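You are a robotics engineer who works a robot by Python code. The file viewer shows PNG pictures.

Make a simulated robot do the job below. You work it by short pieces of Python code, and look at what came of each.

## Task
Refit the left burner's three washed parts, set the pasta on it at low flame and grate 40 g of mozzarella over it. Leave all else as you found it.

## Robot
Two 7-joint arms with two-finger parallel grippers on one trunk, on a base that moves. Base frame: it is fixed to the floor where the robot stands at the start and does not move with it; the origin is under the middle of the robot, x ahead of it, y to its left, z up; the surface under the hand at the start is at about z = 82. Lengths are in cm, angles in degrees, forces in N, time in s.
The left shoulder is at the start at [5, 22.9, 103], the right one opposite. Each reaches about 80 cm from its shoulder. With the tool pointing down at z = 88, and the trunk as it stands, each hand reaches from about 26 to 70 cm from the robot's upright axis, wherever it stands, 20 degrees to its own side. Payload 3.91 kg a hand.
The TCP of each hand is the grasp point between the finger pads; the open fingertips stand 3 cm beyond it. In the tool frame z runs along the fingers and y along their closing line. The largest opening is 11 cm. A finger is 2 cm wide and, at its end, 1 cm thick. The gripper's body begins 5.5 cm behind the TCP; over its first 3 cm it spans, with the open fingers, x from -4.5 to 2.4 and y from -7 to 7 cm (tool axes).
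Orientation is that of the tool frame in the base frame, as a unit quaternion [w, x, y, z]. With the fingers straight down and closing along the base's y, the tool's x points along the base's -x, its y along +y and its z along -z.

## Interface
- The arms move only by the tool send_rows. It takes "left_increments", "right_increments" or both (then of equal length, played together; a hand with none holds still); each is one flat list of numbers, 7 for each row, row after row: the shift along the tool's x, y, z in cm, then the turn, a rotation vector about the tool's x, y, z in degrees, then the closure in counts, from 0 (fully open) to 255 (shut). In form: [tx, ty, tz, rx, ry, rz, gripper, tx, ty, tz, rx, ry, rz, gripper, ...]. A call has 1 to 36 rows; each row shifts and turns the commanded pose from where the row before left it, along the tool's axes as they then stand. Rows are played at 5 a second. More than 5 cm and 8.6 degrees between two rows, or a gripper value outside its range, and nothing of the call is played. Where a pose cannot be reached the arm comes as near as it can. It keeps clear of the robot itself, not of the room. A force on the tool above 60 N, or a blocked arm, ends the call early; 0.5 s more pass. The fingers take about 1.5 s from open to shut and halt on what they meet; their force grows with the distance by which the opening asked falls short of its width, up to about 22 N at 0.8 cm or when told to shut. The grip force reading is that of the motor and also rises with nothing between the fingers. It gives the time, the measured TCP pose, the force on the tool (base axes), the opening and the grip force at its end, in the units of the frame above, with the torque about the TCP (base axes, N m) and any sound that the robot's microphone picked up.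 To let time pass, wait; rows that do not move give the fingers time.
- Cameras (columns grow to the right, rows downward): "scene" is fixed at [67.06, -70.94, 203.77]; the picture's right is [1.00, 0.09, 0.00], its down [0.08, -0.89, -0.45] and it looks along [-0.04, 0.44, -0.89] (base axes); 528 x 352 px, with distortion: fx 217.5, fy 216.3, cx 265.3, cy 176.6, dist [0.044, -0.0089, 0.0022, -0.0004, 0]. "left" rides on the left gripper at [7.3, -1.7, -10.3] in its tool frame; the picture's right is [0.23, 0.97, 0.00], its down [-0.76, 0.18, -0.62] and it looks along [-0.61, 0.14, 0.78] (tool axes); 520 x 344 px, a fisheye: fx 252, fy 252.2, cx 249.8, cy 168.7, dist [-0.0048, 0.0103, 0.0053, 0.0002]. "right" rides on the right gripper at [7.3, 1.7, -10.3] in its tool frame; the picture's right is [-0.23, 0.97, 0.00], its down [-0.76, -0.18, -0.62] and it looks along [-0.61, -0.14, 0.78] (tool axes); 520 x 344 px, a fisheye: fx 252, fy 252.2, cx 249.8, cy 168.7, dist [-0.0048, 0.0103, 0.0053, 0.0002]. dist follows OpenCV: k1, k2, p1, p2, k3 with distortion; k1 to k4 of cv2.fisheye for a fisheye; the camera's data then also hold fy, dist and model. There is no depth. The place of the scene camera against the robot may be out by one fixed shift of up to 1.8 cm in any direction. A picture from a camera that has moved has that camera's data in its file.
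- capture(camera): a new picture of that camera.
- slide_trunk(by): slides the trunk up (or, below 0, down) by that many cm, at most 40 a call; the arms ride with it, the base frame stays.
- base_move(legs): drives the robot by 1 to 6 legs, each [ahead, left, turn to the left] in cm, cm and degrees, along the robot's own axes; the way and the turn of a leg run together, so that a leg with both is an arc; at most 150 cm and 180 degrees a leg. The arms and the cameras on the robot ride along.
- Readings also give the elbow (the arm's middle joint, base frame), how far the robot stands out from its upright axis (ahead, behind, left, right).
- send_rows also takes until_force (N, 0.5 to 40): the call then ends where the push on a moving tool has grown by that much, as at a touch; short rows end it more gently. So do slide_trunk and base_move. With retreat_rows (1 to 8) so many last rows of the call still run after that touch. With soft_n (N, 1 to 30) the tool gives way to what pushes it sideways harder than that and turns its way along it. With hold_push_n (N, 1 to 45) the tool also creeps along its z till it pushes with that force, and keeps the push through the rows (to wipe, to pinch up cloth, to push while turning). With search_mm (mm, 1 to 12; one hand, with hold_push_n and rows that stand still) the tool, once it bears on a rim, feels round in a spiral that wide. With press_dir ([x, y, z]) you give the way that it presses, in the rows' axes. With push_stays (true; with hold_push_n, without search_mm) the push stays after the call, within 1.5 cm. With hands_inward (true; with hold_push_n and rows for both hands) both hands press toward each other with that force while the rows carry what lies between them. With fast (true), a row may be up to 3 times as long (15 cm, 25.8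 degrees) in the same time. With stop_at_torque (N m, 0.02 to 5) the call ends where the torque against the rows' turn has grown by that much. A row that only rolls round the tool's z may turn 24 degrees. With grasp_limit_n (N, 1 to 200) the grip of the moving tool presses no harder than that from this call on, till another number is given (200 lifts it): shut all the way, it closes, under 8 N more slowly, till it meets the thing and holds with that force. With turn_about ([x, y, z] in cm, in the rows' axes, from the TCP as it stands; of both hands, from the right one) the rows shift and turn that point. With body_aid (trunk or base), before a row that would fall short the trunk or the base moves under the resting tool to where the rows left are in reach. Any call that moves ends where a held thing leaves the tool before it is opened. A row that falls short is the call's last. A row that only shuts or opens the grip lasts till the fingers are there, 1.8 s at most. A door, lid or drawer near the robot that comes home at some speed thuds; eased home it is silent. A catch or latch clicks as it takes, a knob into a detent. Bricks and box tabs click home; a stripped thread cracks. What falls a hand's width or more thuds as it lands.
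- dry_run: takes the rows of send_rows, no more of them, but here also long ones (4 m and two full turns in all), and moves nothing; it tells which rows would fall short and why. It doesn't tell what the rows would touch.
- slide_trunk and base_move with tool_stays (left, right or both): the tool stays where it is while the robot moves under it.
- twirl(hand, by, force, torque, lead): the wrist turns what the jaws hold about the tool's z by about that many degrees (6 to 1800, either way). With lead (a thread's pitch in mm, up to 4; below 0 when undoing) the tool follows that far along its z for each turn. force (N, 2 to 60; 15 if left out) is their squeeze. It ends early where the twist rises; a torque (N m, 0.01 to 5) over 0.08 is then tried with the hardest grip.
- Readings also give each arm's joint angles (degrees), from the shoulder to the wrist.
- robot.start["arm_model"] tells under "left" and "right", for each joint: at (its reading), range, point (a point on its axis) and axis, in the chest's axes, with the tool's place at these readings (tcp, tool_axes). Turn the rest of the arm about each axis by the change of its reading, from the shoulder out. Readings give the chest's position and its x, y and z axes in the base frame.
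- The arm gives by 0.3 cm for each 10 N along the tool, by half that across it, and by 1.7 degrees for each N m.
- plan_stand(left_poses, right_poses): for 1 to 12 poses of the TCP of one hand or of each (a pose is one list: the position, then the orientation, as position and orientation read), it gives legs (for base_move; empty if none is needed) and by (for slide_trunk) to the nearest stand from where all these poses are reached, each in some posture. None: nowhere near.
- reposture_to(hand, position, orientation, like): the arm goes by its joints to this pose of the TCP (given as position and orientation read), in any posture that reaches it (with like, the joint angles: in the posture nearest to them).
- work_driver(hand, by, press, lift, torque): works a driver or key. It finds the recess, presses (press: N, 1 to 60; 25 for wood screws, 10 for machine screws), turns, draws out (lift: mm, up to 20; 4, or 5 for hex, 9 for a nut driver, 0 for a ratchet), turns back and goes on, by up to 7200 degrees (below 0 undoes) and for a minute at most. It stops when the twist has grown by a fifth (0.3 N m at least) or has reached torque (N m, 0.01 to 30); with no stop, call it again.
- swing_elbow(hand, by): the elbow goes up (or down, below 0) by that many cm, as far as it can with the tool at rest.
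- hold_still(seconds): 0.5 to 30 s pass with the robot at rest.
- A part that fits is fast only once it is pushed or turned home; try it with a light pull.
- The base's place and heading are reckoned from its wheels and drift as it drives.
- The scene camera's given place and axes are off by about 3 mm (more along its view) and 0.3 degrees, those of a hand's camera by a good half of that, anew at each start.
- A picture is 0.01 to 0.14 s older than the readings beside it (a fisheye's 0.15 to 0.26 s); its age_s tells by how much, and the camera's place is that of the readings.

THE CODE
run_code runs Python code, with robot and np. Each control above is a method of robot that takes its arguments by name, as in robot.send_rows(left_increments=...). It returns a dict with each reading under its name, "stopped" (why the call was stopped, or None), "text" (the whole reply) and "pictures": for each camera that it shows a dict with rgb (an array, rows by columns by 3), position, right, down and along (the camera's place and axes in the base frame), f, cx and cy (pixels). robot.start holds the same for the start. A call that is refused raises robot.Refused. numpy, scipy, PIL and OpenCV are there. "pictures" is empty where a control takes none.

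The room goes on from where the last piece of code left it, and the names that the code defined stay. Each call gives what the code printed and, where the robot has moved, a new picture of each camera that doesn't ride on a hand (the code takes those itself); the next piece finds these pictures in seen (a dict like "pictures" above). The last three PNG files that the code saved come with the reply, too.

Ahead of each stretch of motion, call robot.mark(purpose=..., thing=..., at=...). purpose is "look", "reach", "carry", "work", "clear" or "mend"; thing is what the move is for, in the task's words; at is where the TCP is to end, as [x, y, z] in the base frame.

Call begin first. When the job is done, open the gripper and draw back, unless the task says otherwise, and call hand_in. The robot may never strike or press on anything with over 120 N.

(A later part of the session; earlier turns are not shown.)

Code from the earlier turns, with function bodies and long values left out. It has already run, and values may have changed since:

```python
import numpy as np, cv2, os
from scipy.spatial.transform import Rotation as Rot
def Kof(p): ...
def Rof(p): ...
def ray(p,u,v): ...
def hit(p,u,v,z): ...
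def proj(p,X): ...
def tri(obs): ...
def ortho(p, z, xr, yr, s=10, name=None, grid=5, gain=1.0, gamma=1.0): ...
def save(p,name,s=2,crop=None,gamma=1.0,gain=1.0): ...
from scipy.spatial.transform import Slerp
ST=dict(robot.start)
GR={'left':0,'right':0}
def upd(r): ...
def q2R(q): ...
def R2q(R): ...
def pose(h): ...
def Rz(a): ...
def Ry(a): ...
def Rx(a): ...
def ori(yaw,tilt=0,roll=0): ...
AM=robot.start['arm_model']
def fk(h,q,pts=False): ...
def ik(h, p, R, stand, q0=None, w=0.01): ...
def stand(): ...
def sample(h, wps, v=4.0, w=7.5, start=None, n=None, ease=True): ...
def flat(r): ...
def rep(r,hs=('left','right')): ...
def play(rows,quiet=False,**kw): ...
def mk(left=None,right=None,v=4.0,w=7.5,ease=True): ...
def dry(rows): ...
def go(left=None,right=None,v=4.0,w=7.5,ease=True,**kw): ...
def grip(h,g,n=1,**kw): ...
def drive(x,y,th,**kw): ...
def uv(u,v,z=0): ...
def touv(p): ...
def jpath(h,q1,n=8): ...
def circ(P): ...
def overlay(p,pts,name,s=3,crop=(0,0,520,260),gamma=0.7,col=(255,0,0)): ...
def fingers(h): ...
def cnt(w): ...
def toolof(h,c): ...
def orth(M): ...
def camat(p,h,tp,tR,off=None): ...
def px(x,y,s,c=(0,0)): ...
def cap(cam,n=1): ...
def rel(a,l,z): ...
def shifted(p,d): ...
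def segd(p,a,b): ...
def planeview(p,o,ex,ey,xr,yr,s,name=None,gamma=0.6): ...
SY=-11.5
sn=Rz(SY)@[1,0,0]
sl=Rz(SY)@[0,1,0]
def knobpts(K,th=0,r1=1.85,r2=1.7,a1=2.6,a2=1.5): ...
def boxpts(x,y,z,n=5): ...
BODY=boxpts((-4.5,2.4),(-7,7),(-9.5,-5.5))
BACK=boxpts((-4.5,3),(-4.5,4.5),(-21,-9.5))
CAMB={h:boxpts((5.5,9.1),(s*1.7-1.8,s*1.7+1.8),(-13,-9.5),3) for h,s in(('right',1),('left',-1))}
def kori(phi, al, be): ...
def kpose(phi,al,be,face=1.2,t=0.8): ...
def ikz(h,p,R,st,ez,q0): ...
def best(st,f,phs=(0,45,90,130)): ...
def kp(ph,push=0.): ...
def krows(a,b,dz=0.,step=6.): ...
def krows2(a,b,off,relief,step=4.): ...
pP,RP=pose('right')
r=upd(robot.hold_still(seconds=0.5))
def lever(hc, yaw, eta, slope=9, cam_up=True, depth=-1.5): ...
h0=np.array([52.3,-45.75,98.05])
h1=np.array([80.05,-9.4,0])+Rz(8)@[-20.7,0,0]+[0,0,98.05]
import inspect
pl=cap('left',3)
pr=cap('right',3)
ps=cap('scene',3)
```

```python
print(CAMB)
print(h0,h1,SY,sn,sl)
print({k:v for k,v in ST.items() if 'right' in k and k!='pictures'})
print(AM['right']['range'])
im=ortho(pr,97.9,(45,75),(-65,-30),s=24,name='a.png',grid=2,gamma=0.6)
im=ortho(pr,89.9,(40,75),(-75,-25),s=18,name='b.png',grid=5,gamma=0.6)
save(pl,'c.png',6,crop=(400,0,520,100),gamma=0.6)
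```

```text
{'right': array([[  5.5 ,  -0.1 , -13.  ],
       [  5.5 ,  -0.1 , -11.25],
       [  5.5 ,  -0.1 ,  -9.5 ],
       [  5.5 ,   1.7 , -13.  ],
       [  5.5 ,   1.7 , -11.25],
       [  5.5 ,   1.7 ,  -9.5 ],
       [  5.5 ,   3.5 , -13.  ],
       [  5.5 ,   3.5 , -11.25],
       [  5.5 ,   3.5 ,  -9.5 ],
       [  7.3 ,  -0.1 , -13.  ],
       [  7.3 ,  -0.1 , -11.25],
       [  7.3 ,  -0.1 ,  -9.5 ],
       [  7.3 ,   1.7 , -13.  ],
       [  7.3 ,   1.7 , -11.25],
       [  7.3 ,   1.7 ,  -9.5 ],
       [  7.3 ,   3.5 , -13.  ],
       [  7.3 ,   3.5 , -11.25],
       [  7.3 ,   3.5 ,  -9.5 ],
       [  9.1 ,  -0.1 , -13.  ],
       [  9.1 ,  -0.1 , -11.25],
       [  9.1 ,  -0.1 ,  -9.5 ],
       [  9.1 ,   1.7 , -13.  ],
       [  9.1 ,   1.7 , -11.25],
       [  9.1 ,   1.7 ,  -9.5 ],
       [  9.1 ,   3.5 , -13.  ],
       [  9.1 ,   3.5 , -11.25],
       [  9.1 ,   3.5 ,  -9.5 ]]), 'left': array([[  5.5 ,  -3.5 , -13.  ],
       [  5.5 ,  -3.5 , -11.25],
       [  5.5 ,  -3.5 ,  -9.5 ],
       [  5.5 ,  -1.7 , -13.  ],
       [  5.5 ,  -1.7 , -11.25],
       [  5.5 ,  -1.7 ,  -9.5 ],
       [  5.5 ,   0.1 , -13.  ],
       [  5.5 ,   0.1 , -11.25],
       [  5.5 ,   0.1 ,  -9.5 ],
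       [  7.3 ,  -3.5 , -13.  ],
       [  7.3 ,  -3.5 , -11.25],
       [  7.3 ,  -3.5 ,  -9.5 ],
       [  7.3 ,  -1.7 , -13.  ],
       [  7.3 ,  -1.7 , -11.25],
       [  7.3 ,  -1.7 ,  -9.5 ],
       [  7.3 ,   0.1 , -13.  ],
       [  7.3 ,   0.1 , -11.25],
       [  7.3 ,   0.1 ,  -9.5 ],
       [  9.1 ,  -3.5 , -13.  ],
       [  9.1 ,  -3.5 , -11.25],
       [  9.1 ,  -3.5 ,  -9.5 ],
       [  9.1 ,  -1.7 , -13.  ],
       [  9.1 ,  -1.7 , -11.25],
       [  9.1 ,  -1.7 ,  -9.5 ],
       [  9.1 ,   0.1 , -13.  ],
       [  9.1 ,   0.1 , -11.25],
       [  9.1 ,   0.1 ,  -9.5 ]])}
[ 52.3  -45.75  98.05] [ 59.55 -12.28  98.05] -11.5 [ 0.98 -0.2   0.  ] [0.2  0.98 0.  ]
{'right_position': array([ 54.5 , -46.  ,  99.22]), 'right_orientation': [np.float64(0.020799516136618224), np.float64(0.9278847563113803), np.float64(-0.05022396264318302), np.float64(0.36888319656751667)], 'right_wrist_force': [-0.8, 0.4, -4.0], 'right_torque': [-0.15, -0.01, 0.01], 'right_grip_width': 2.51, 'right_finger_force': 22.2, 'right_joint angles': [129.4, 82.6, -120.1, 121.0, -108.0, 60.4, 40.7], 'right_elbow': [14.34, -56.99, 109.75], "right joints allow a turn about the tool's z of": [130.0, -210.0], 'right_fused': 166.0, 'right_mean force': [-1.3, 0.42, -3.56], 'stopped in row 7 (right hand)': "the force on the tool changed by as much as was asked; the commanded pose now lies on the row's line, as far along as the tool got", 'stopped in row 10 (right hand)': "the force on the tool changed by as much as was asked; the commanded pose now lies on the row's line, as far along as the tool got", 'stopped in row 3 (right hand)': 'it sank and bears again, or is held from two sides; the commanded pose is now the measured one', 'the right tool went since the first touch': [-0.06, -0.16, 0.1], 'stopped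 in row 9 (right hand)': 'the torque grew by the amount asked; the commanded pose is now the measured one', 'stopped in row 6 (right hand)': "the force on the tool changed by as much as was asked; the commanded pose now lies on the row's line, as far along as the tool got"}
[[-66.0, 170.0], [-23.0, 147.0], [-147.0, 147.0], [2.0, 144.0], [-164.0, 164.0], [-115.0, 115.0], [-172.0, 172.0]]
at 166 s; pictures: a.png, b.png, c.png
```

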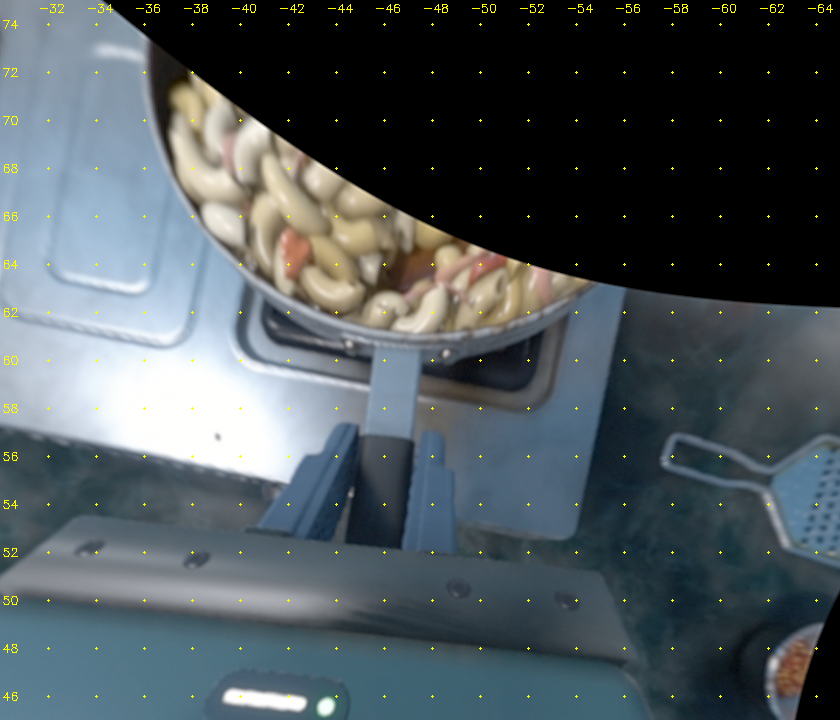

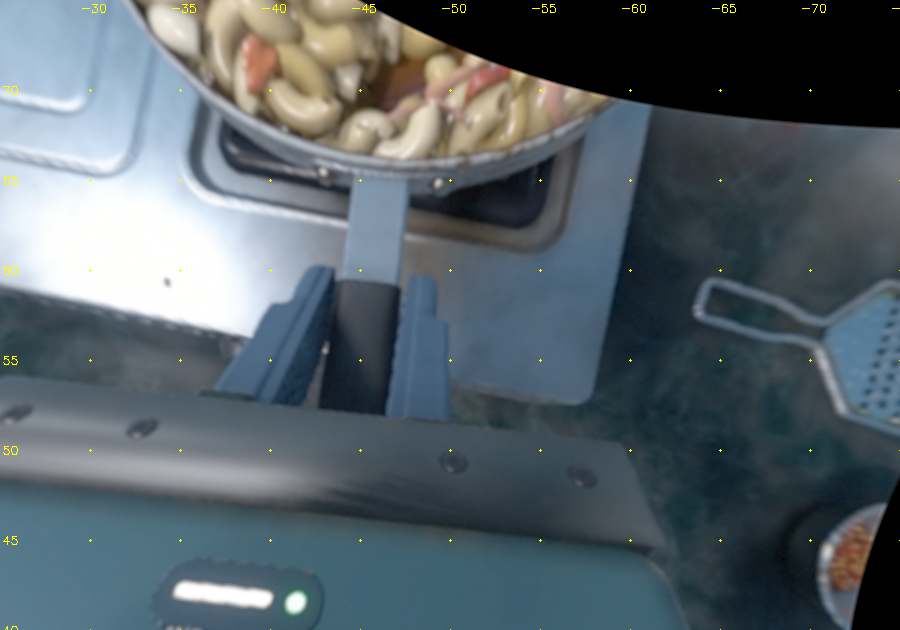

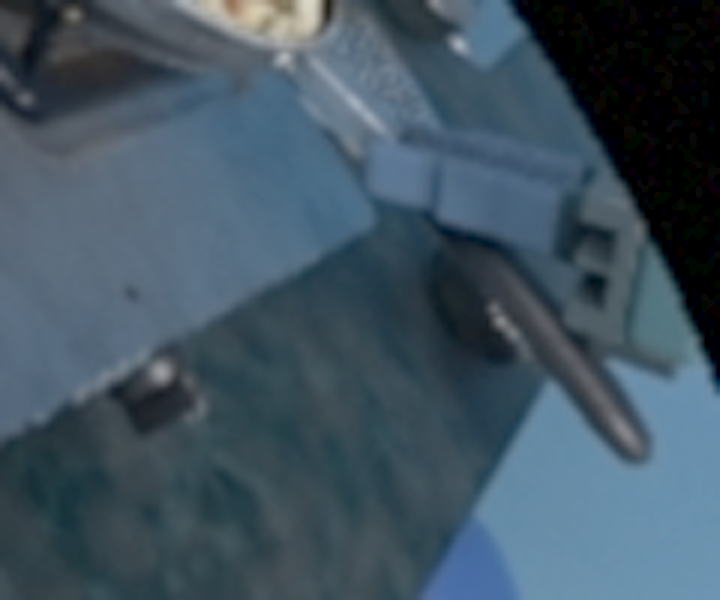

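```python
h0=np.array([52.3,-45.7,98.05])
pg,Rg=lever(h0,-6.3,27)
p0,R0=pose('right')
pre=pg-Rg[:,2]*8.0+np.array([0,0,0.2])
Rm=Slerp([0,1],Rot.from_matrix(np.array([R0,Rg])))
GRs=GR['right'];GR['right']=cnt(4.5)
wps=[(p0+[-0.3,0,4.5],Rm(0.03).as_matrix(),cnt(5)),(np.array([52.5,-52,107]),Rm(0.45).as_matrix(),cnt(8)),(pre+[0,-2.0,3.5],Rm(0.9).as_matrix(),cnt(10.2)),(pre,Rg,cnt(10.2))]
rows=mk(right=wps,v=3.0,w=7.0)
GR['right']=GRs
dry(rows)
# clearance along the path
def roll_path(h,rows):
    p,R=pose(h);out=[]
    for r in rows:
        p=p+R@r[:3];R=R@Rot.from_rotvec(np.radians(r[3:6])).as_matrix();out.append((p.copy(),R.copy(),11*(1-r[6]/255)))
    return out
ha=np.array([61,-46.7,96.7]);hb=np.array([43,-44.7,99.5])
def FING(w): return np.array([[x,s*(w/2+t),z] for s in(-1,1) for t in (0,1) for x in(-1,1) for z in np.linspace(-5.5,3,8)])
q=np.array(ST['right_joint angles'])
for p,R,w in roll_path('right',rows['right']):
    P=np.vstack([BODY,BACK,FING(w)])@R.T+p
    d=min(segd(x,ha,hb) for x in P)
    q,e1,e2,el=ik('right',p,R,stand(),q)
    print(p,round(d,1),'low',P[:,2].min().round(1),q.round(0),round(e1,2),el.round(0))
```

```text
17 rows: every row is in reach
[ 54.44 -46.   100.4 ] 2.3 low 97.5 [ 131.   82. -119.  120. -105.   62.   39.] 0.0 [ 14. -57. 110.]
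[ 54.31 -46.   102.63] 3.2 low 99.7 [ 133.   82. -117.  119. -101.   64.   36.] 0.0 [ 14. -57. 110.]
[ 54.1  -46.08 104.18] 4.4 low 101.1 [ 134.   83. -116.  117.  -95.   63.   31.] 0.0 [ 14. -57. 110.]
[ 53.81 -46.78 105.1 ] 5.3 low 101.8 [ 134.   86. -115.  113.  -86.   62.   21.] 0.0 [ 13. -57. 109.]
[ 53.49 -47.97 105.85] 6.2 low 102.3 [ 134.   87. -114.  108.  -76.   61.    9.] 0.0 [ 12. -57. 109.]
[ 53.16 -49.38 106.42] 6.8 low 102.6 [ 134.   88. -114.  102.  -66.   62.   -2.] 0.0 [ 12. -57. 108.]
[ 52.84 -50.73 106.8 ] 7.5 low 102.7 [ 133.   88. -114.   96.  -56.   64.  -12.] 0.0 [ 12. -57. 108.]
[ 52.58 -51.75 106.98] 8.1 low 102.7 [ 132.   87. -115.   90.  -46.   67.  -22.] 0.0 [ 12. -57. 109.]
[ 52.38 -52.32 106.93] 8.4 low 102.5 [ 129.   86. -115.   84.  -37.   71.  -30.] 0.0 [ 13. -57. 109.]
[ 52.17 -52.83 106.55] 8.5 low 101.9 [ 126.   84. -116.   79.  -28.   75.  -38.] 0.0 [ 14. -57. 109.]
[ 51.98 -53.28 105.88] 8.3 low 100.8 [ 122.   81. -117.   73.  -20.   80.  -45.] 0.0 [ 15. -57. 110.]
[ 51.81 -53.67 104.97] 8.0 low 99.2 [ 117.   78. -117.   67.  -12.   87.  -52.] 0.0 [ 17. -57. 110.]
[ 51.68 -53.96 103.85] 7.4 low 97.5 [ 111.   75. -118.   60.   -5.   93.  -58.] 0.0 [ 19. -57. 110.]
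[ 51.6  -54.13 102.58] 6.7 low 95.7 [ 105.   71. -117.   53.    1.  101.  -63.] 0.0 [ 21. -56. 109.]
[ 51.59 -53.93 101.04] 5.9 low 93.7 [  98.   66. -116.   47.    7.  109.  -67.] 0.0 [ 24. -56. 108.]
[ 51.59 -52.8   99.23] 4.3 low 91.6 [  93.   64. -116.   45.   10.  111.  -71.] 0.0 [ 25. -55. 107.]
[ 51.59 -52.16  98.25] 3.7 low 90.5 [  91.   63. -116.   45.   11.  113.  -72.] 0.0 [ 25. -55. 106.]
at 166 s; pictures: scene
```

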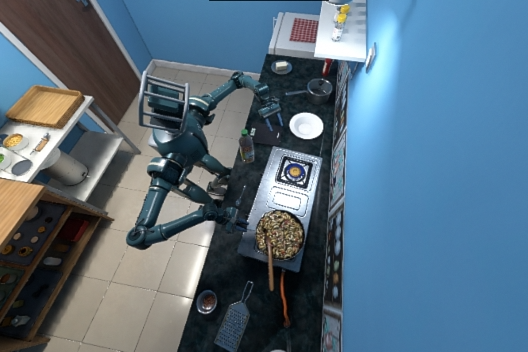

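```python
pre=pg-Rg[:,2]*7.2+np.array([0,0,0.8])
robot.mark(purpose='mend',thing='pan of pasta',at=[float(x) for x in pre])
grip('right',cnt(4.5))
p0,R0=pose('right')
Rm=Slerp([0,1],Rot.from_matrix(np.array([R0,Rg])))
wps=[(p0+[-0.3,0,4.5],Rm(0.03).as_matrix(),cnt(5)),(np.array([52.5,-51,106.5]),Rm(0.45).as_matrix(),cnt(8)),(pre+[0,-1.2,3.2],Rm(0.9).as_matrix(),cnt(10.2)),(pre,Rg,cnt(10.2))]
r=go(right=wps,v=3.0,w=7.0)
upd(robot.hold_still(seconds=0.5))
pl=cap('left',3); pr=cap('right',3)
save(pl,'l.png',6,crop=(400,0,520,100),gamma=0.6); save(pr,'r.png',2,gamma=0.7)
```

```text
t 166.9 stopped None base [12.7, -2.69, -9.1] chest z 107.01
right [ 54.53 -46.03  99.14] z [ 0.68 -0.08 -0.73] y [-0.11 -0.99  0.  ] F [0.7, 0.1, 0.5] T [0.01, -0.02, -0.02] w 4.5 0.1 
   q [129.4, 82.6, -120.0, 120.8, -107.8, 60.4, 40.4] el [14.34, -56.99, 109.75]
right joints allow a turn about the tool's z of: [130.0, -210.0]
stops so far: 1
t 170.9 stopped None base [12.7, -2.69, -9.1] chest z 107.14
right [ 51.72 -51.36  98.73] z [0.1  0.99 0.01] y [ 0.81 -0.08 -0.59] F [0.6, -0.7, 0.3] T [0.01, 0.01, 0.03] w 10.17 0.1 
   q [92.1, 63.3, -116.8, 47.4, 11.7, 111.1, -72.4] el [25.17, -55.09, 106.73]
right joints allow a turn about the tool's z of: [250.0, -100.0]
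stops so far: 1
at 171 s; pictures: scene, l.png, r.png
```

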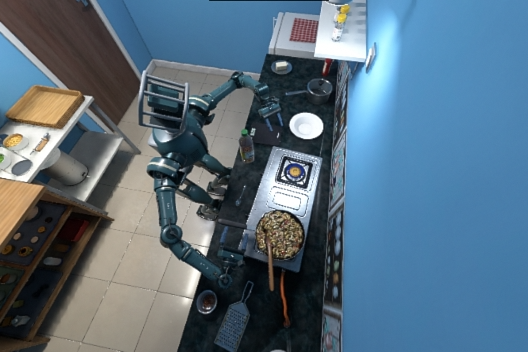

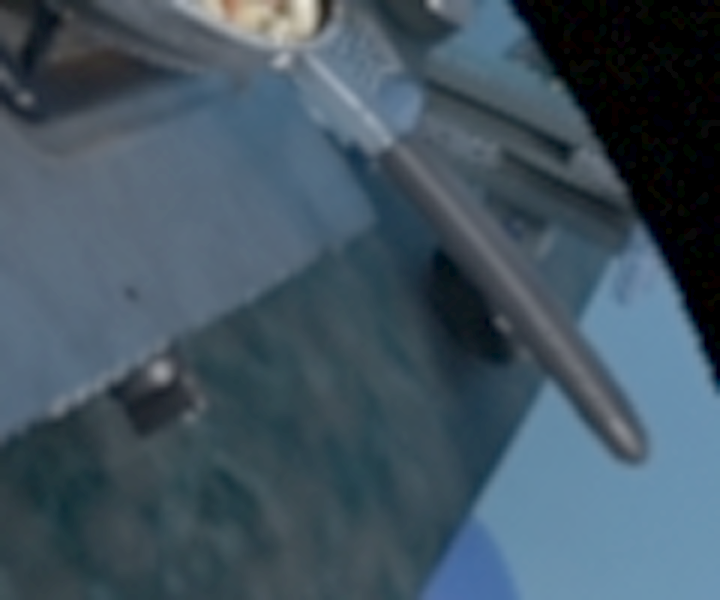

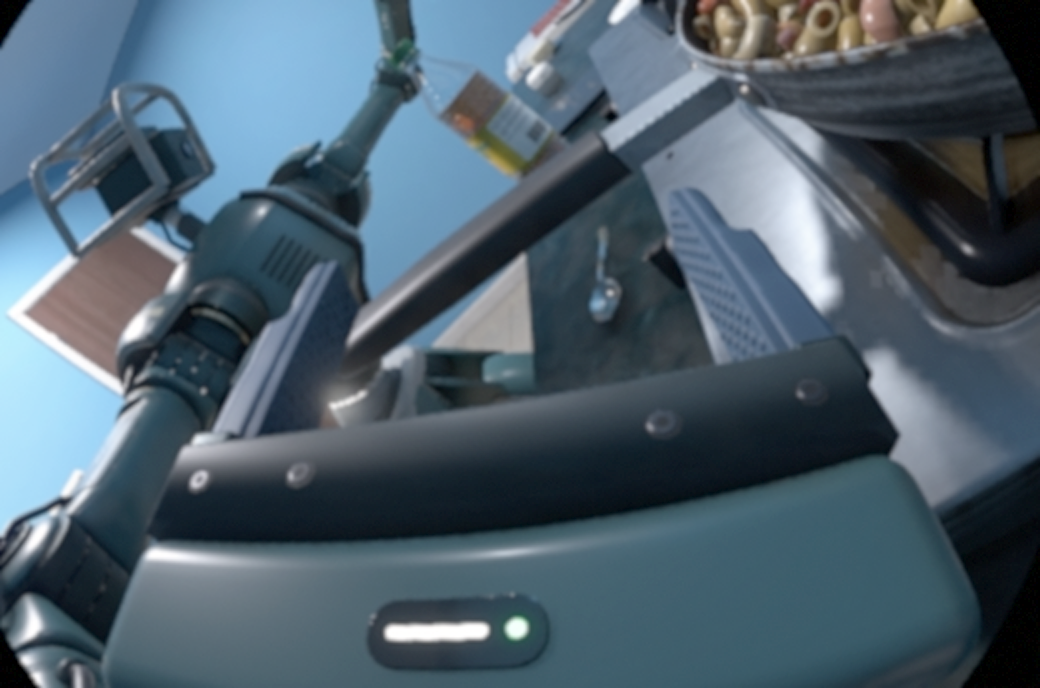

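```python
ex=Rz(-6.3)[:,0];ez=np.array([0,0,1.])
a=planeview(pr,h0,ex,ez,(-12,14),(-7,5),36,name='a.png',gamma=0.6)
b=planeview(pl,h0,ex,ez,(-12,14),(-7,5),36,name='b.png',gamma=0.6)
ey=Rz(-6.3)[:,1]
ax=ex*np.cos(np.radians(9))-ez*np.sin(np.radians(9));nz=np.cross(ax,ey)
pts=[h0+ax*s+ey*1.25*np.cos(t)+nz*0.675*np.sin(t) for s in (4.7,0,-4) for t in np.linspace(0,2*np.pi,17)]
overlay(pr,np.array(pts),'c.png',s=3,crop=(120,0,460,240))
```

```text
at 171 s; pictures: a.png, b.png, c.png
```

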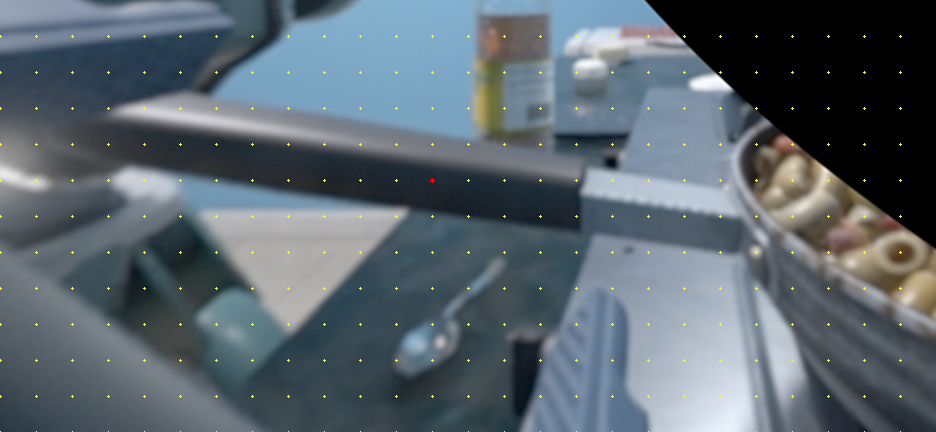

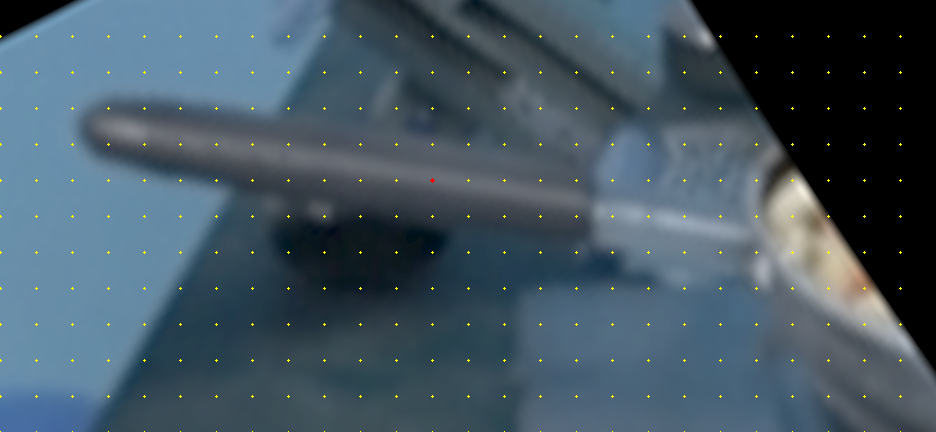

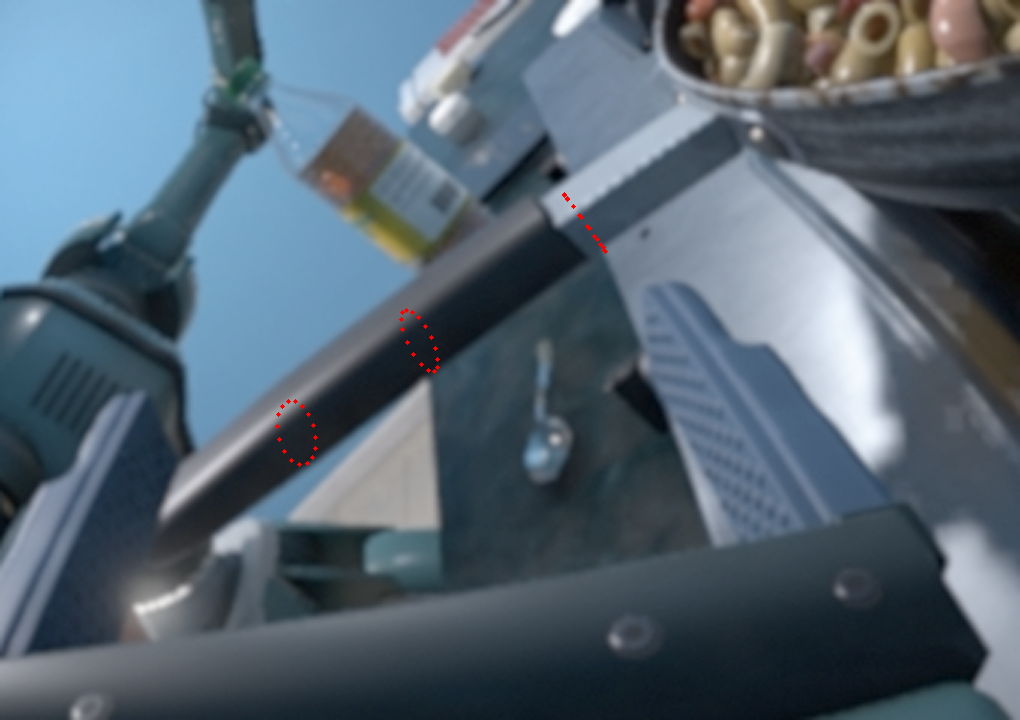

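```python
h0=np.array([52.05,-45.67,98.3])
pg,Rg=lever(h0,-6.3,27)
robot.mark(purpose='reach',thing='pan of pasta',at=[float(x) for x in pg])
r=go(right=[(pg-Rg[:,2]*5.9,Rg,cnt(10.8)),(pg,Rg,cnt(10.8))],v=1.5,until_force=5)
if not r['stopped']:
    r=grip('right',255,2,grasp_limit_n=200)
upd(robot.hold_still(seconds=0.5)); rep({'text':''},('right',))
pl=cap('left',3); pr=cap('right',3)
planeview(pl,h0,ex,ez,(-12,16),(-10,8),32,name='b.png',gamma=0.6); save(pr,'r.png',2,gamma=0.7)
```

```text
t 174.8 stopped None base [12.7, -2.69, -9.1] chest z 107.11
right [ 52.3  -44.06  98.2 ] z [ 0.11  0.99 -0.  ] y [ 0.8  -0.09 -0.59] F [0.3, -0.3, -1.1] T [0.04, 0.03, 0.02] w 10.65 0.1 
   q [97.1, 68.7, -118.0, 69.9, 8.8, 93.6, -73.1] el [22.28, -55.78, 107.65]
right joints allow a turn about the tool's z of: [250.0, -100.0]
stops so far: 1
t 180.2 stopped None base [12.7, -2.69, -9.1] chest z 107.07
right [ 52.35 -44.1   98.  ] z [0.11 0.99 0.  ] y [ 0.77 -0.09 -0.63] F [0.0, 0.1, -7.2] T [0.24, 1.64, 0.04] w 6.62 21.6 
   q [97.0, 68.4, -118.4, 69.6, 9.2, 93.8, -70.5] el [22.8, -55.79, 107.97]
right joints allow a turn about the tool's z of: [250.0, -100.0]
stops so far: 1
t 180.7 stopped None base [12.7, -2.69, -9.1] chest z 107.07
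right [ 52.35 -44.1   98.  ] z [0.11 0.99 0.  ] y [ 0.77 -0.09 -0.63] F [-0.5, 0.0, -6.9] T [0.2, 1.63, 0.02] w 6.62 22.6 
   q [97.0, 68.4, -118.4, 69.6, 9.2, 93.8, -70.5] el [22.8, -55.79, 107.97]
at 181 s; pictures: scene, b.png, r.png
```

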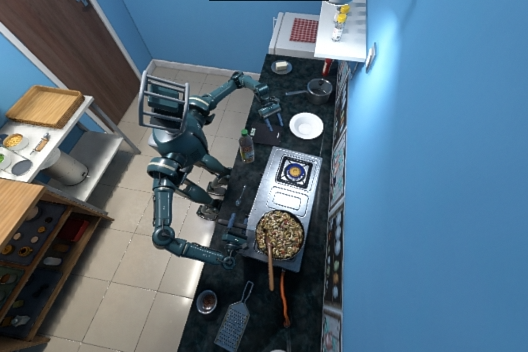

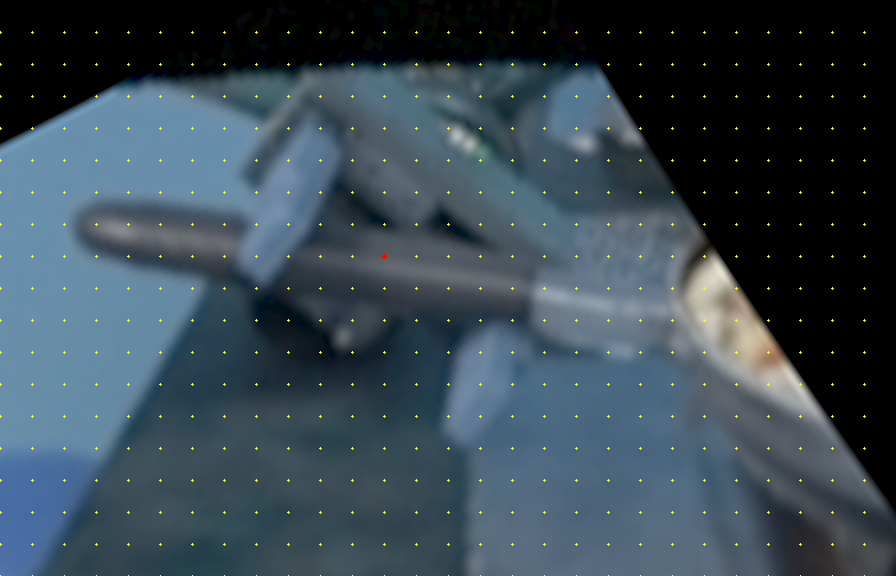

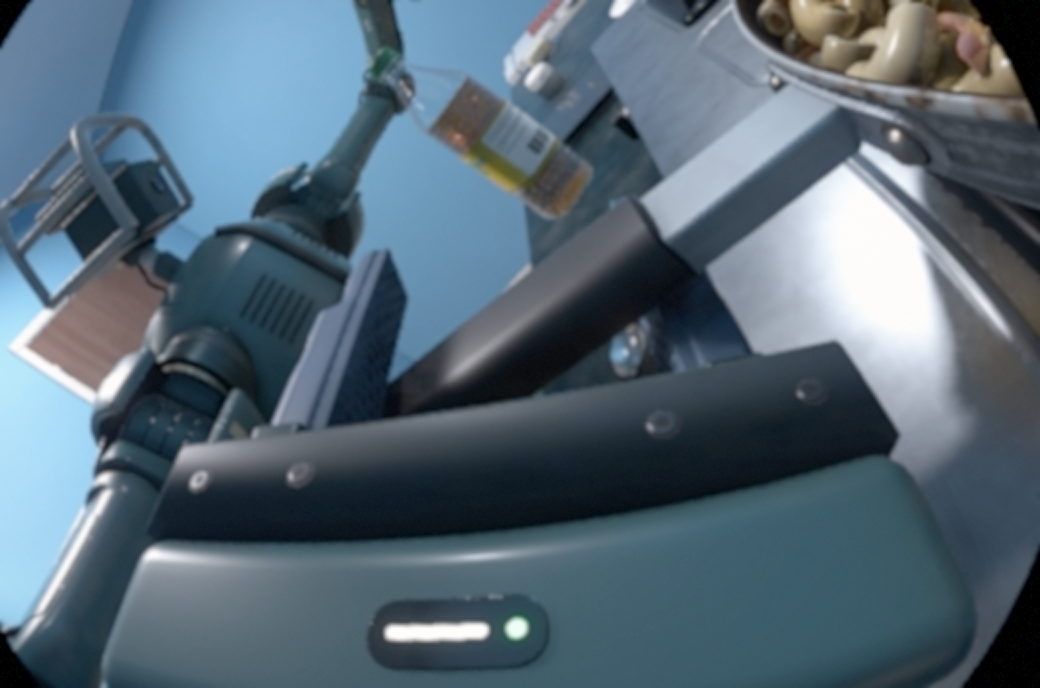

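```python
p,R=pose('right')
robot.mark(purpose='carry',thing='pan of pasta',at=[float(x) for x in p+[0,0,2]])
r=go(right=[(p+[0,0,2.2],R@Rz(-2.5))],v=0.35,w=1.0)
upd(robot.hold_still(seconds=0.5)); rep({'text':''},('right',))
pl=cap('left',3); pr=cap('right',3)
planeview(pl,h0,ex,ez,(-12,16),(-10,8),32,name='b.png',gamma=0.6); save(pr,'r.png',2,gamma=0.7);save(pl,'l.png',5,crop=(340,0,520,110),gamma=0.6)
```

```text
t 183.1 stopped None base [12.7, -2.69, -9.1] chest z 107.07
right [ 52.24 -44.25 100.07] z [0.11 0.99 0.  ] y [ 0.78 -0.08 -0.62] F [0.1, -0.3, -12.5] T [0.47, 2.27, -0.02] w 6.62 22.4 
   q [99.2, 69.8, -116.9, 71.1, 8.3, 93.5, -68.1] el [22.15, -56.28, 108.32]
right joints allow a turn about the tool's z of: [250.0, -100.0]
stops so far: 1
t 183.6 stopped None base [12.7, -2.69, -9.1] chest z 107.07
right [ 52.25 -44.26 100.06] z [0.11 0.99 0.  ] y [ 0.78 -0.08 -0.62] F [-0.7, -0.5, -12.1] T [0.43, 2.16, 0.01] w 6.62 22.5 
   q [99.1, 69.8, -116.9, 71.1, 8.3, 93.4, -68.1] el [22.15, -56.28, 108.32]
at 184 s; pictures: scene, b.png, r.png, l.png
```

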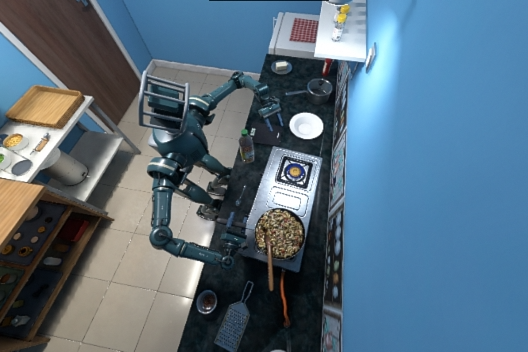

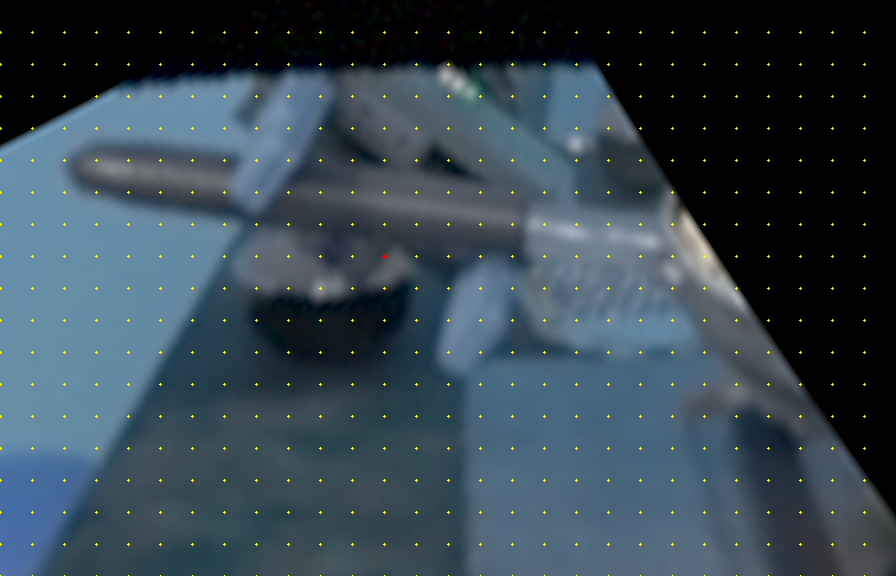

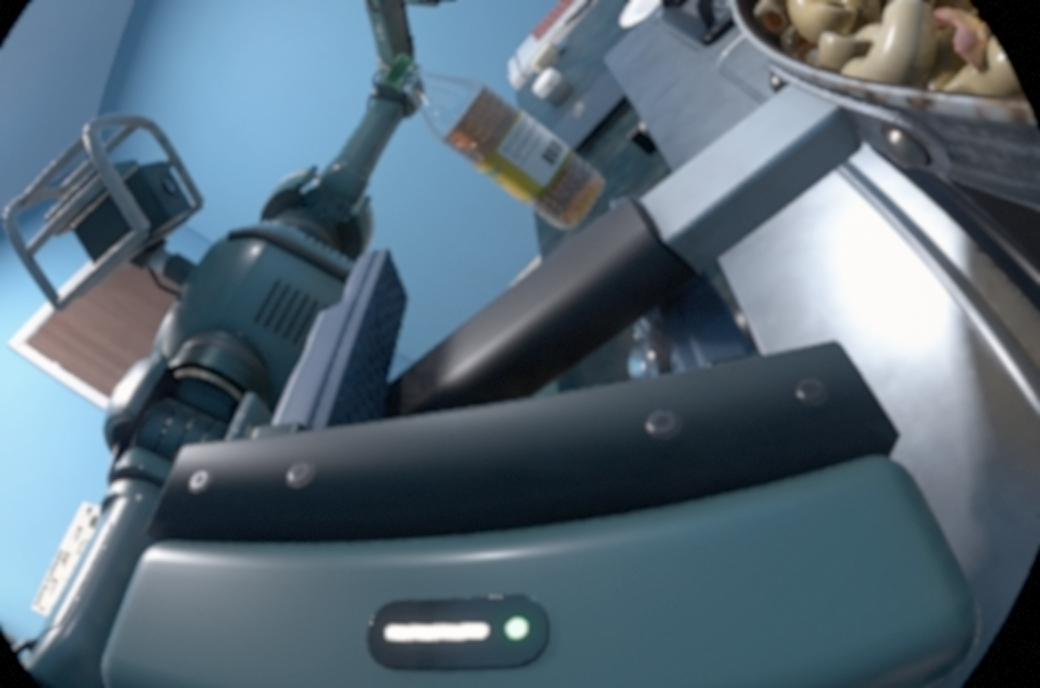

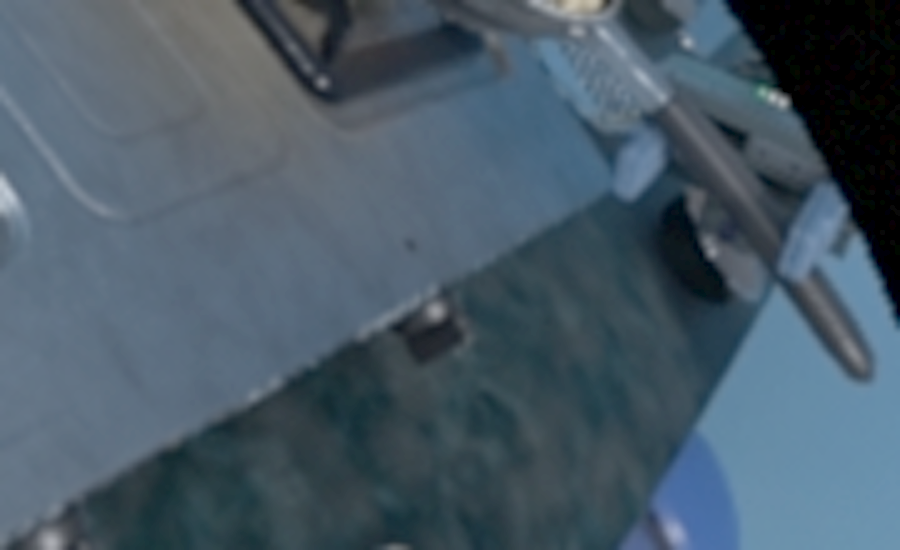

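```python
p,R=pose('right')
# pan centre (rim plane) in the tool frame: pan level when the tool is rolled 1.7 deg more than now
Rlev=R@Rz(1.7)
off=Rz(-6.3)@np.array([20.75,-1.55,-0.25])
off_t=Rlev.T@off
BC=np.array([80.05,-9.4])
YAW=4
Rp=Rz(YAW+6.3)@Rlev
pp=np.r_[BC,0]-Rp@off_t; pp[2]=98.25
print(pp,np.degrees(np.arcsin(-Rp[2,1])))
mid=(p+pp)/2; mid[2]=101.6
wps=[(p+[0.6,3,1.3],Rz(0.8)@R@Rz(0.3)),(mid,Rz(5)@R@Rz(1)),(pp+[0,0,2.3],Rp@Rz(-0.5))]
rows=mk(right=wps,v=1.8,w=2);dry(rows)
q=np.array(ST['right_joint angles'])
for p_,R_,w in roll_path('right',rows['right'])[::3]:
    q,e1,e2,el=ik('right',p_,R_,stand(),q); print(p_,q.round(0),round(e1,2),el.round(0))
```

```text
[59.24 -9.3  98.25] 39.76276702260212
22 rows: every row is in reach
[ 52.33 -43.74 100.48] [ 100.   70. -117.   72.    8.   93.  -68.] 0.0 [ 22. -56. 108.]
[ 53.22 -39.27 101.51] [ 101.   69. -116.   79.    8.   86.  -66.] 0.0 [ 23. -56. 109.]
[ 54.28 -34.02 101.58] [ 101.   65. -116.   85.    9.   78.  -67.] 0.0 [ 24. -56. 109.]
[ 55.35 -28.68 101.6 ] [ 101.   61. -115.   89.   11.   71.  -67.] 0.0 [ 27. -55. 109.]
[ 56.41 -23.4  101.55] [  99.   55. -113.   92.   13.   65.  -68.] 0.0 [ 29. -53. 109.]
[ 57.47 -18.15 101.3 ] [  98.   48. -112.   92.   15.   60.  -70.] 0.0 [ 33. -51. 109.]
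[ 58.52 -12.89 100.89] [  96.   40. -110.   90.   16.   56.  -71.] 0.0 [ 36. -48. 109.]
[ 59.24  -9.3  100.55] [  95.   35. -109.   88.   17.   53.  -71.] 0.0 [ 38. -46. 109.]
at 187 s; pictures: scene
```

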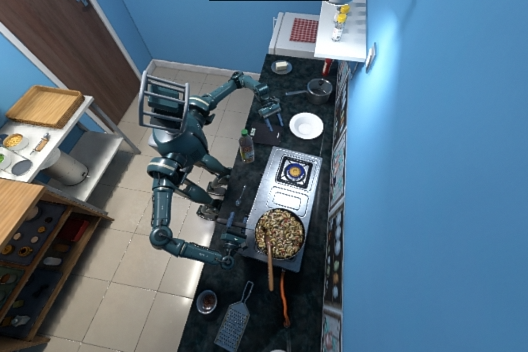

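```python
robot.mark(purpose='carry',thing='pan of pasta',at=[float(x) for x in pp])
r=go(right=wps,v=1.7,w=2)
upd(robot.hold_still(seconds=0.5))
pl=cap('left',3); pr=cap('right',3)
save(pr,'r.png',2,gamma=0.7);save(pl,'l.png',2,gamma=0.7)
ortho(pl,100.2,(55,100),(-30,12),s=20,name='a.png',grid=2,gamma=0.7);
```

```text
t 192.5 stopped None base [12.7, -2.69, -9.1] chest z 106.98
right [ 59.3   -9.23 100.43] z [-0.06  1.   -0.01] y [ 0.77  0.04 -0.64] F [0.5, -0.4, -12.8] T [0.03, 2.45, -0.02] w 6.62 22.1 
   q [97.0, 34.3, -111.8, 87.8, 19.6, 53.2, -72.1] el [37.62, -46.1, 109.44]
right joints allow a turn about the tool's z of: [270.0, -150.0]
stops so far: 1
at 193 s; pictures: scene, r.png, l.png, a.png
```

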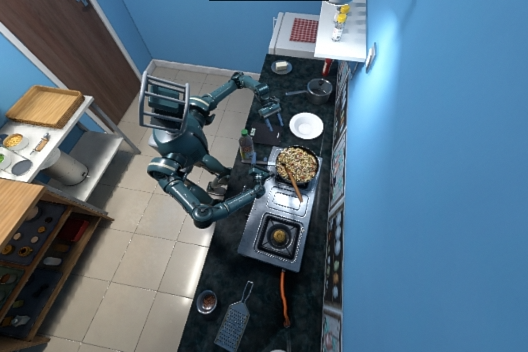

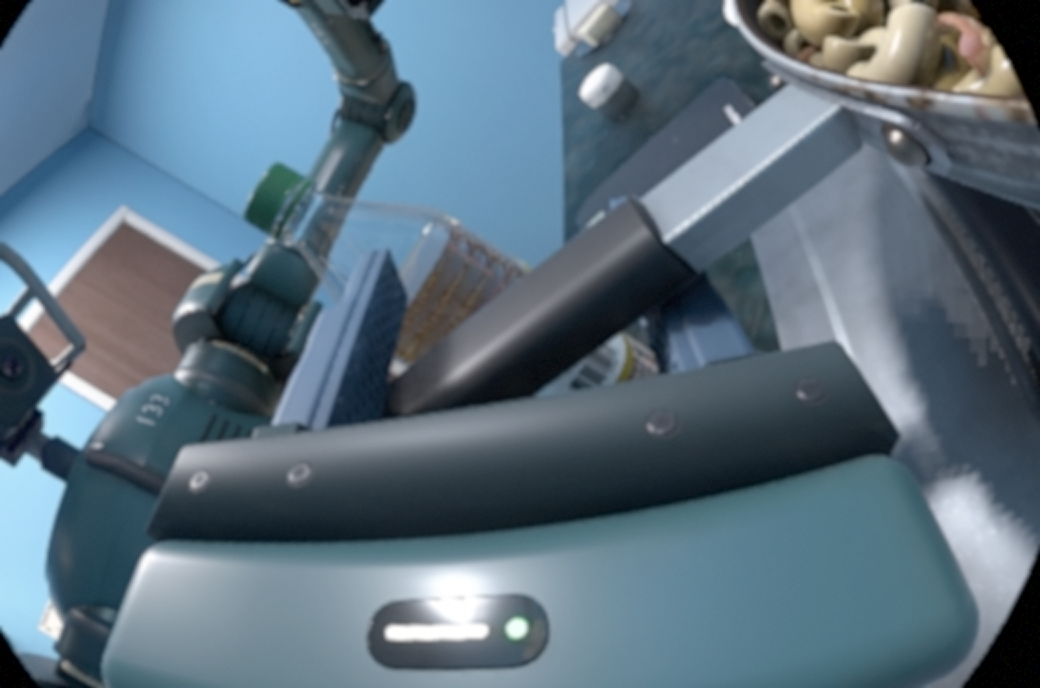

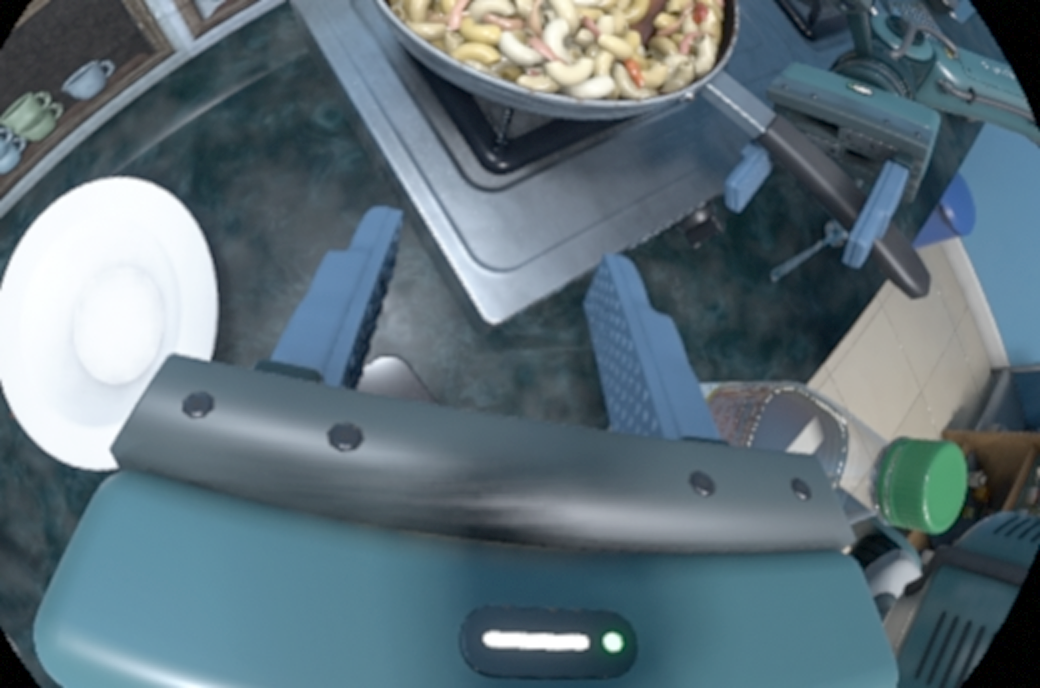

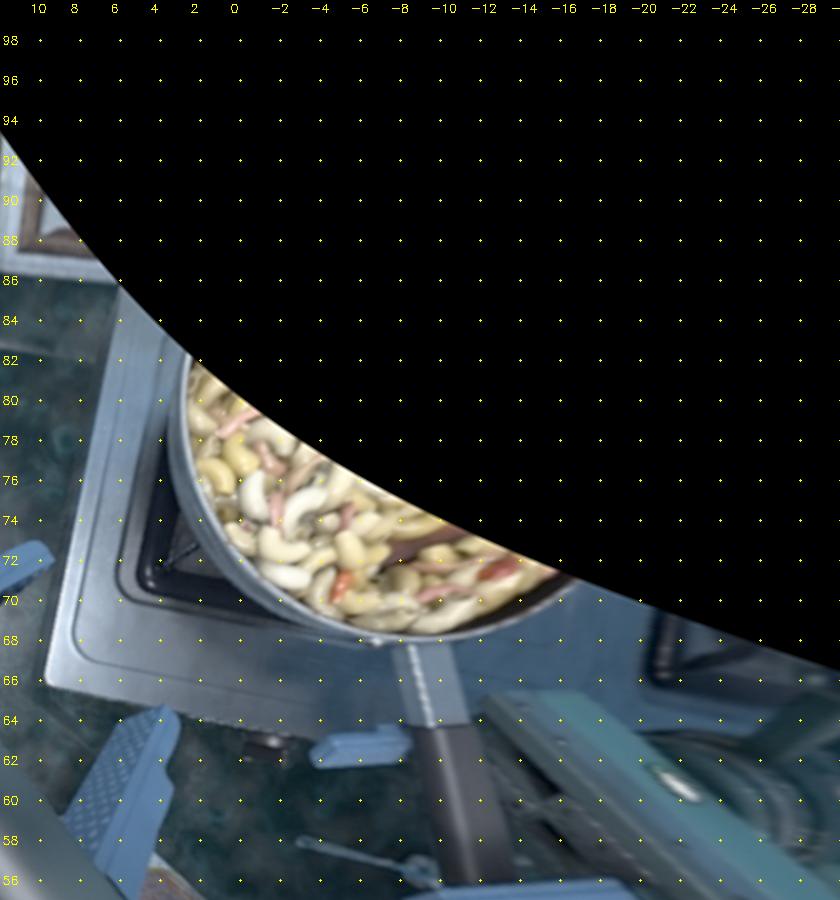

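```python
p,R=pose('right')
tg=np.array([p[0]+0.1,p[1]-0.35,97.7])
robot.mark(purpose='carry',thing='pan of pasta',at=[float(tg[0]),float(tg[1]),98.1])
r=go(right=[(np.r_[tg[:2],99.3],R),(tg,R)],v=0.25,until_force=5)
upd(robot.hold_still(seconds=0.5));rep({'text':''},('right',))
pl=cap('left',3); pr=cap('right',3)
save(pr,'r.png',2,gamma=0.7);save(pl,'l.png',4,crop=(170,0,480,170),gamma=0.7)
```

```text
t 196.2 stopped None base [12.7, -2.69, -9.1] chest z 106.98
right [59.52 -9.47 97.9 ] z [-0.07  1.   -0.01] y [ 0.78  0.05 -0.63] F [-0.7, -0.6, -10.0] T [0.05, 2.09, -0.02] w 6.62 22.1 
   q [93.5, 33.9, -111.4, 86.0, 18.2, 54.2, -74.8] el [38.44, -45.92, 108.14]
right joints allow a turn about the tool's z of: [270.0, -140.0]
stops so far: 1
t 196.7 stopped None base [12.7, -2.69, -9.1] chest z 106.98
right [59.52 -9.47 97.9 ] z [-0.07  1.   -0.01] y [ 0.78  0.05 -0.63] F [-0.9, 0.7, -9.8] T [0.08, 2.0, -0.01] w 6.62 22.3 
   q [93.5, 33.9, -111.4, 86.0, 18.2, 54.3, -74.8] el [38.44, -45.92, 108.14]
at 197 s; pictures: scene, r.png, l.png
```

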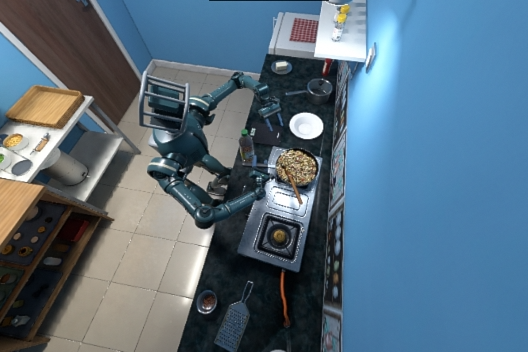

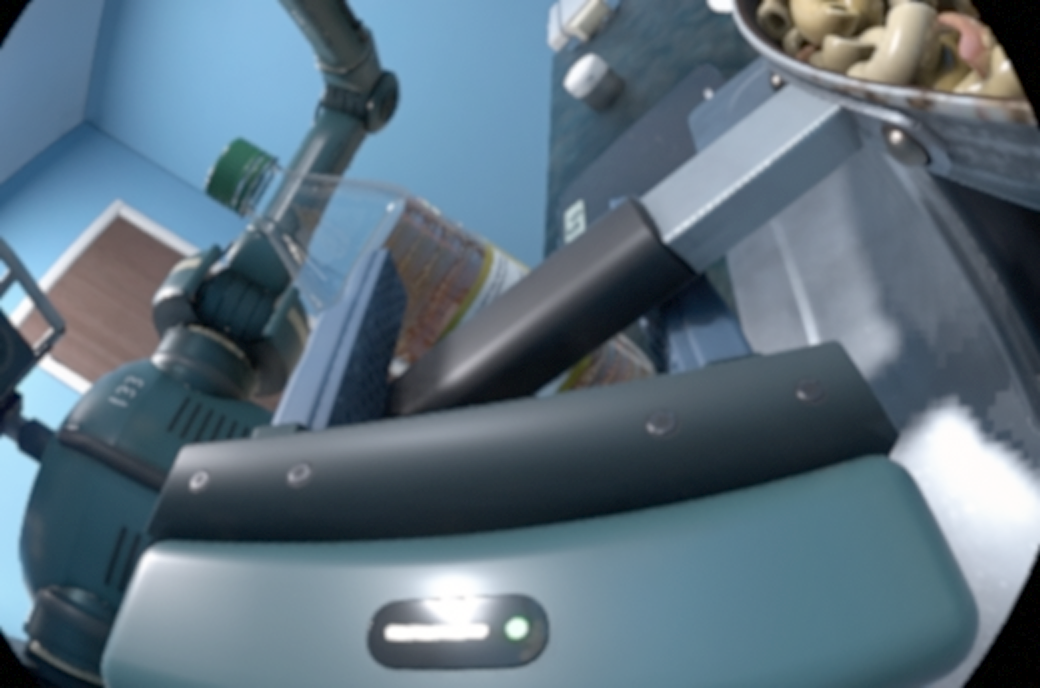

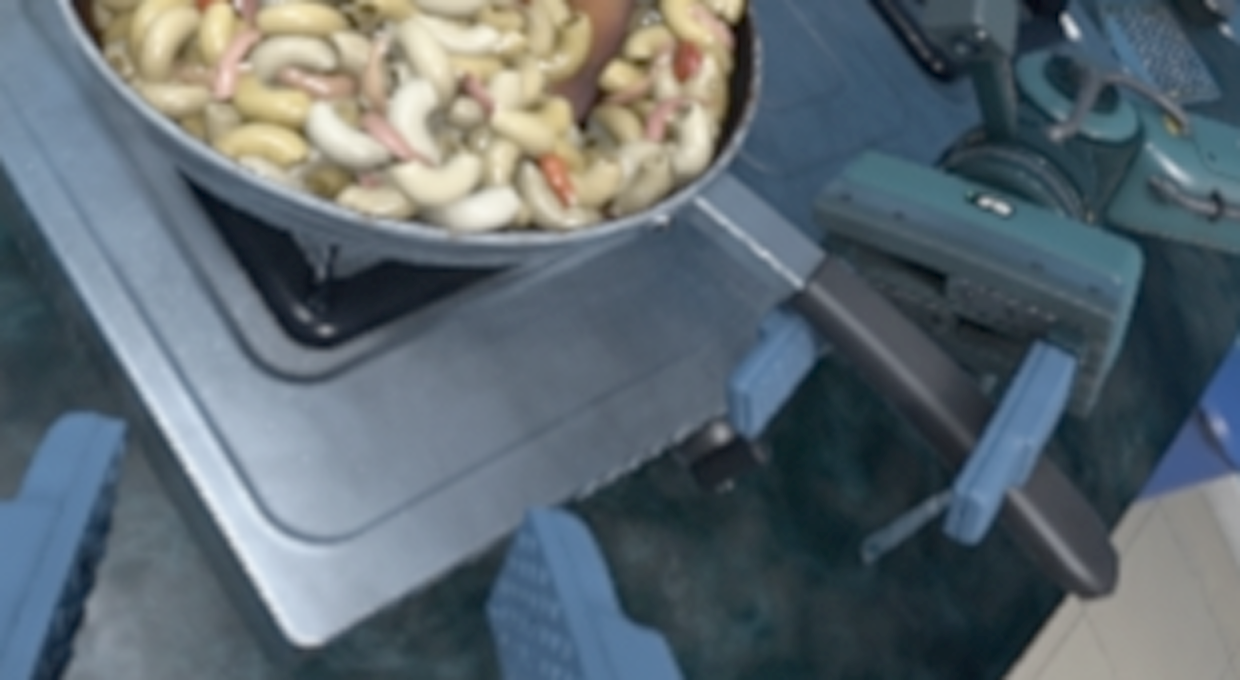

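```python
p,R=pose('right')
robot.mark(purpose='clear',thing='pan of pasta',at=[float(x) for x in p])
ws=[5.8,6.2,6.6,7.0,7.4,7.8,8.2,8.8,9.6,10.7,10.7]
up=R.T@np.array([0,0,1.])
rows=np.array([np.r_[up*(0.05 if 3<=i<8 else 0),0,0,0,cnt(w)] for i,w in enumerate(ws)])
r=play({'right':rows})
pl=cap('left',3); pr=cap('right',3)
save(pr,'r.png',2,gamma=0.7);save(pl,'l.png',4,crop=(170,0,480,170),gamma=0.7)
ortho(pl,97.9,(55,100),(-30,12),s=20,name='a.png',grid=2,gamma=0.7);
```

```text
t 213.8 stopped None base [12.7, -2.69, -9.1] chest z 106.89
right [59.46 -9.54 98.6 ] z [-0.07  1.   -0.02] y [ 0.82  0.05 -0.58] F [0.2, 0.2, -0.6] T [-0.02, 0.01, 0.0] w 10.71 0.0 
   q [93.8, 34.1, -110.7, 86.0, 17.1, 54.2, -76.7] el [37.97, -46.02, 108.15]
right joints allow a turn about the tool's z of: [270.0, -140.0]
stops so far: 1
at 214 s; pictures: scene, r.png, l.png, a.png
```

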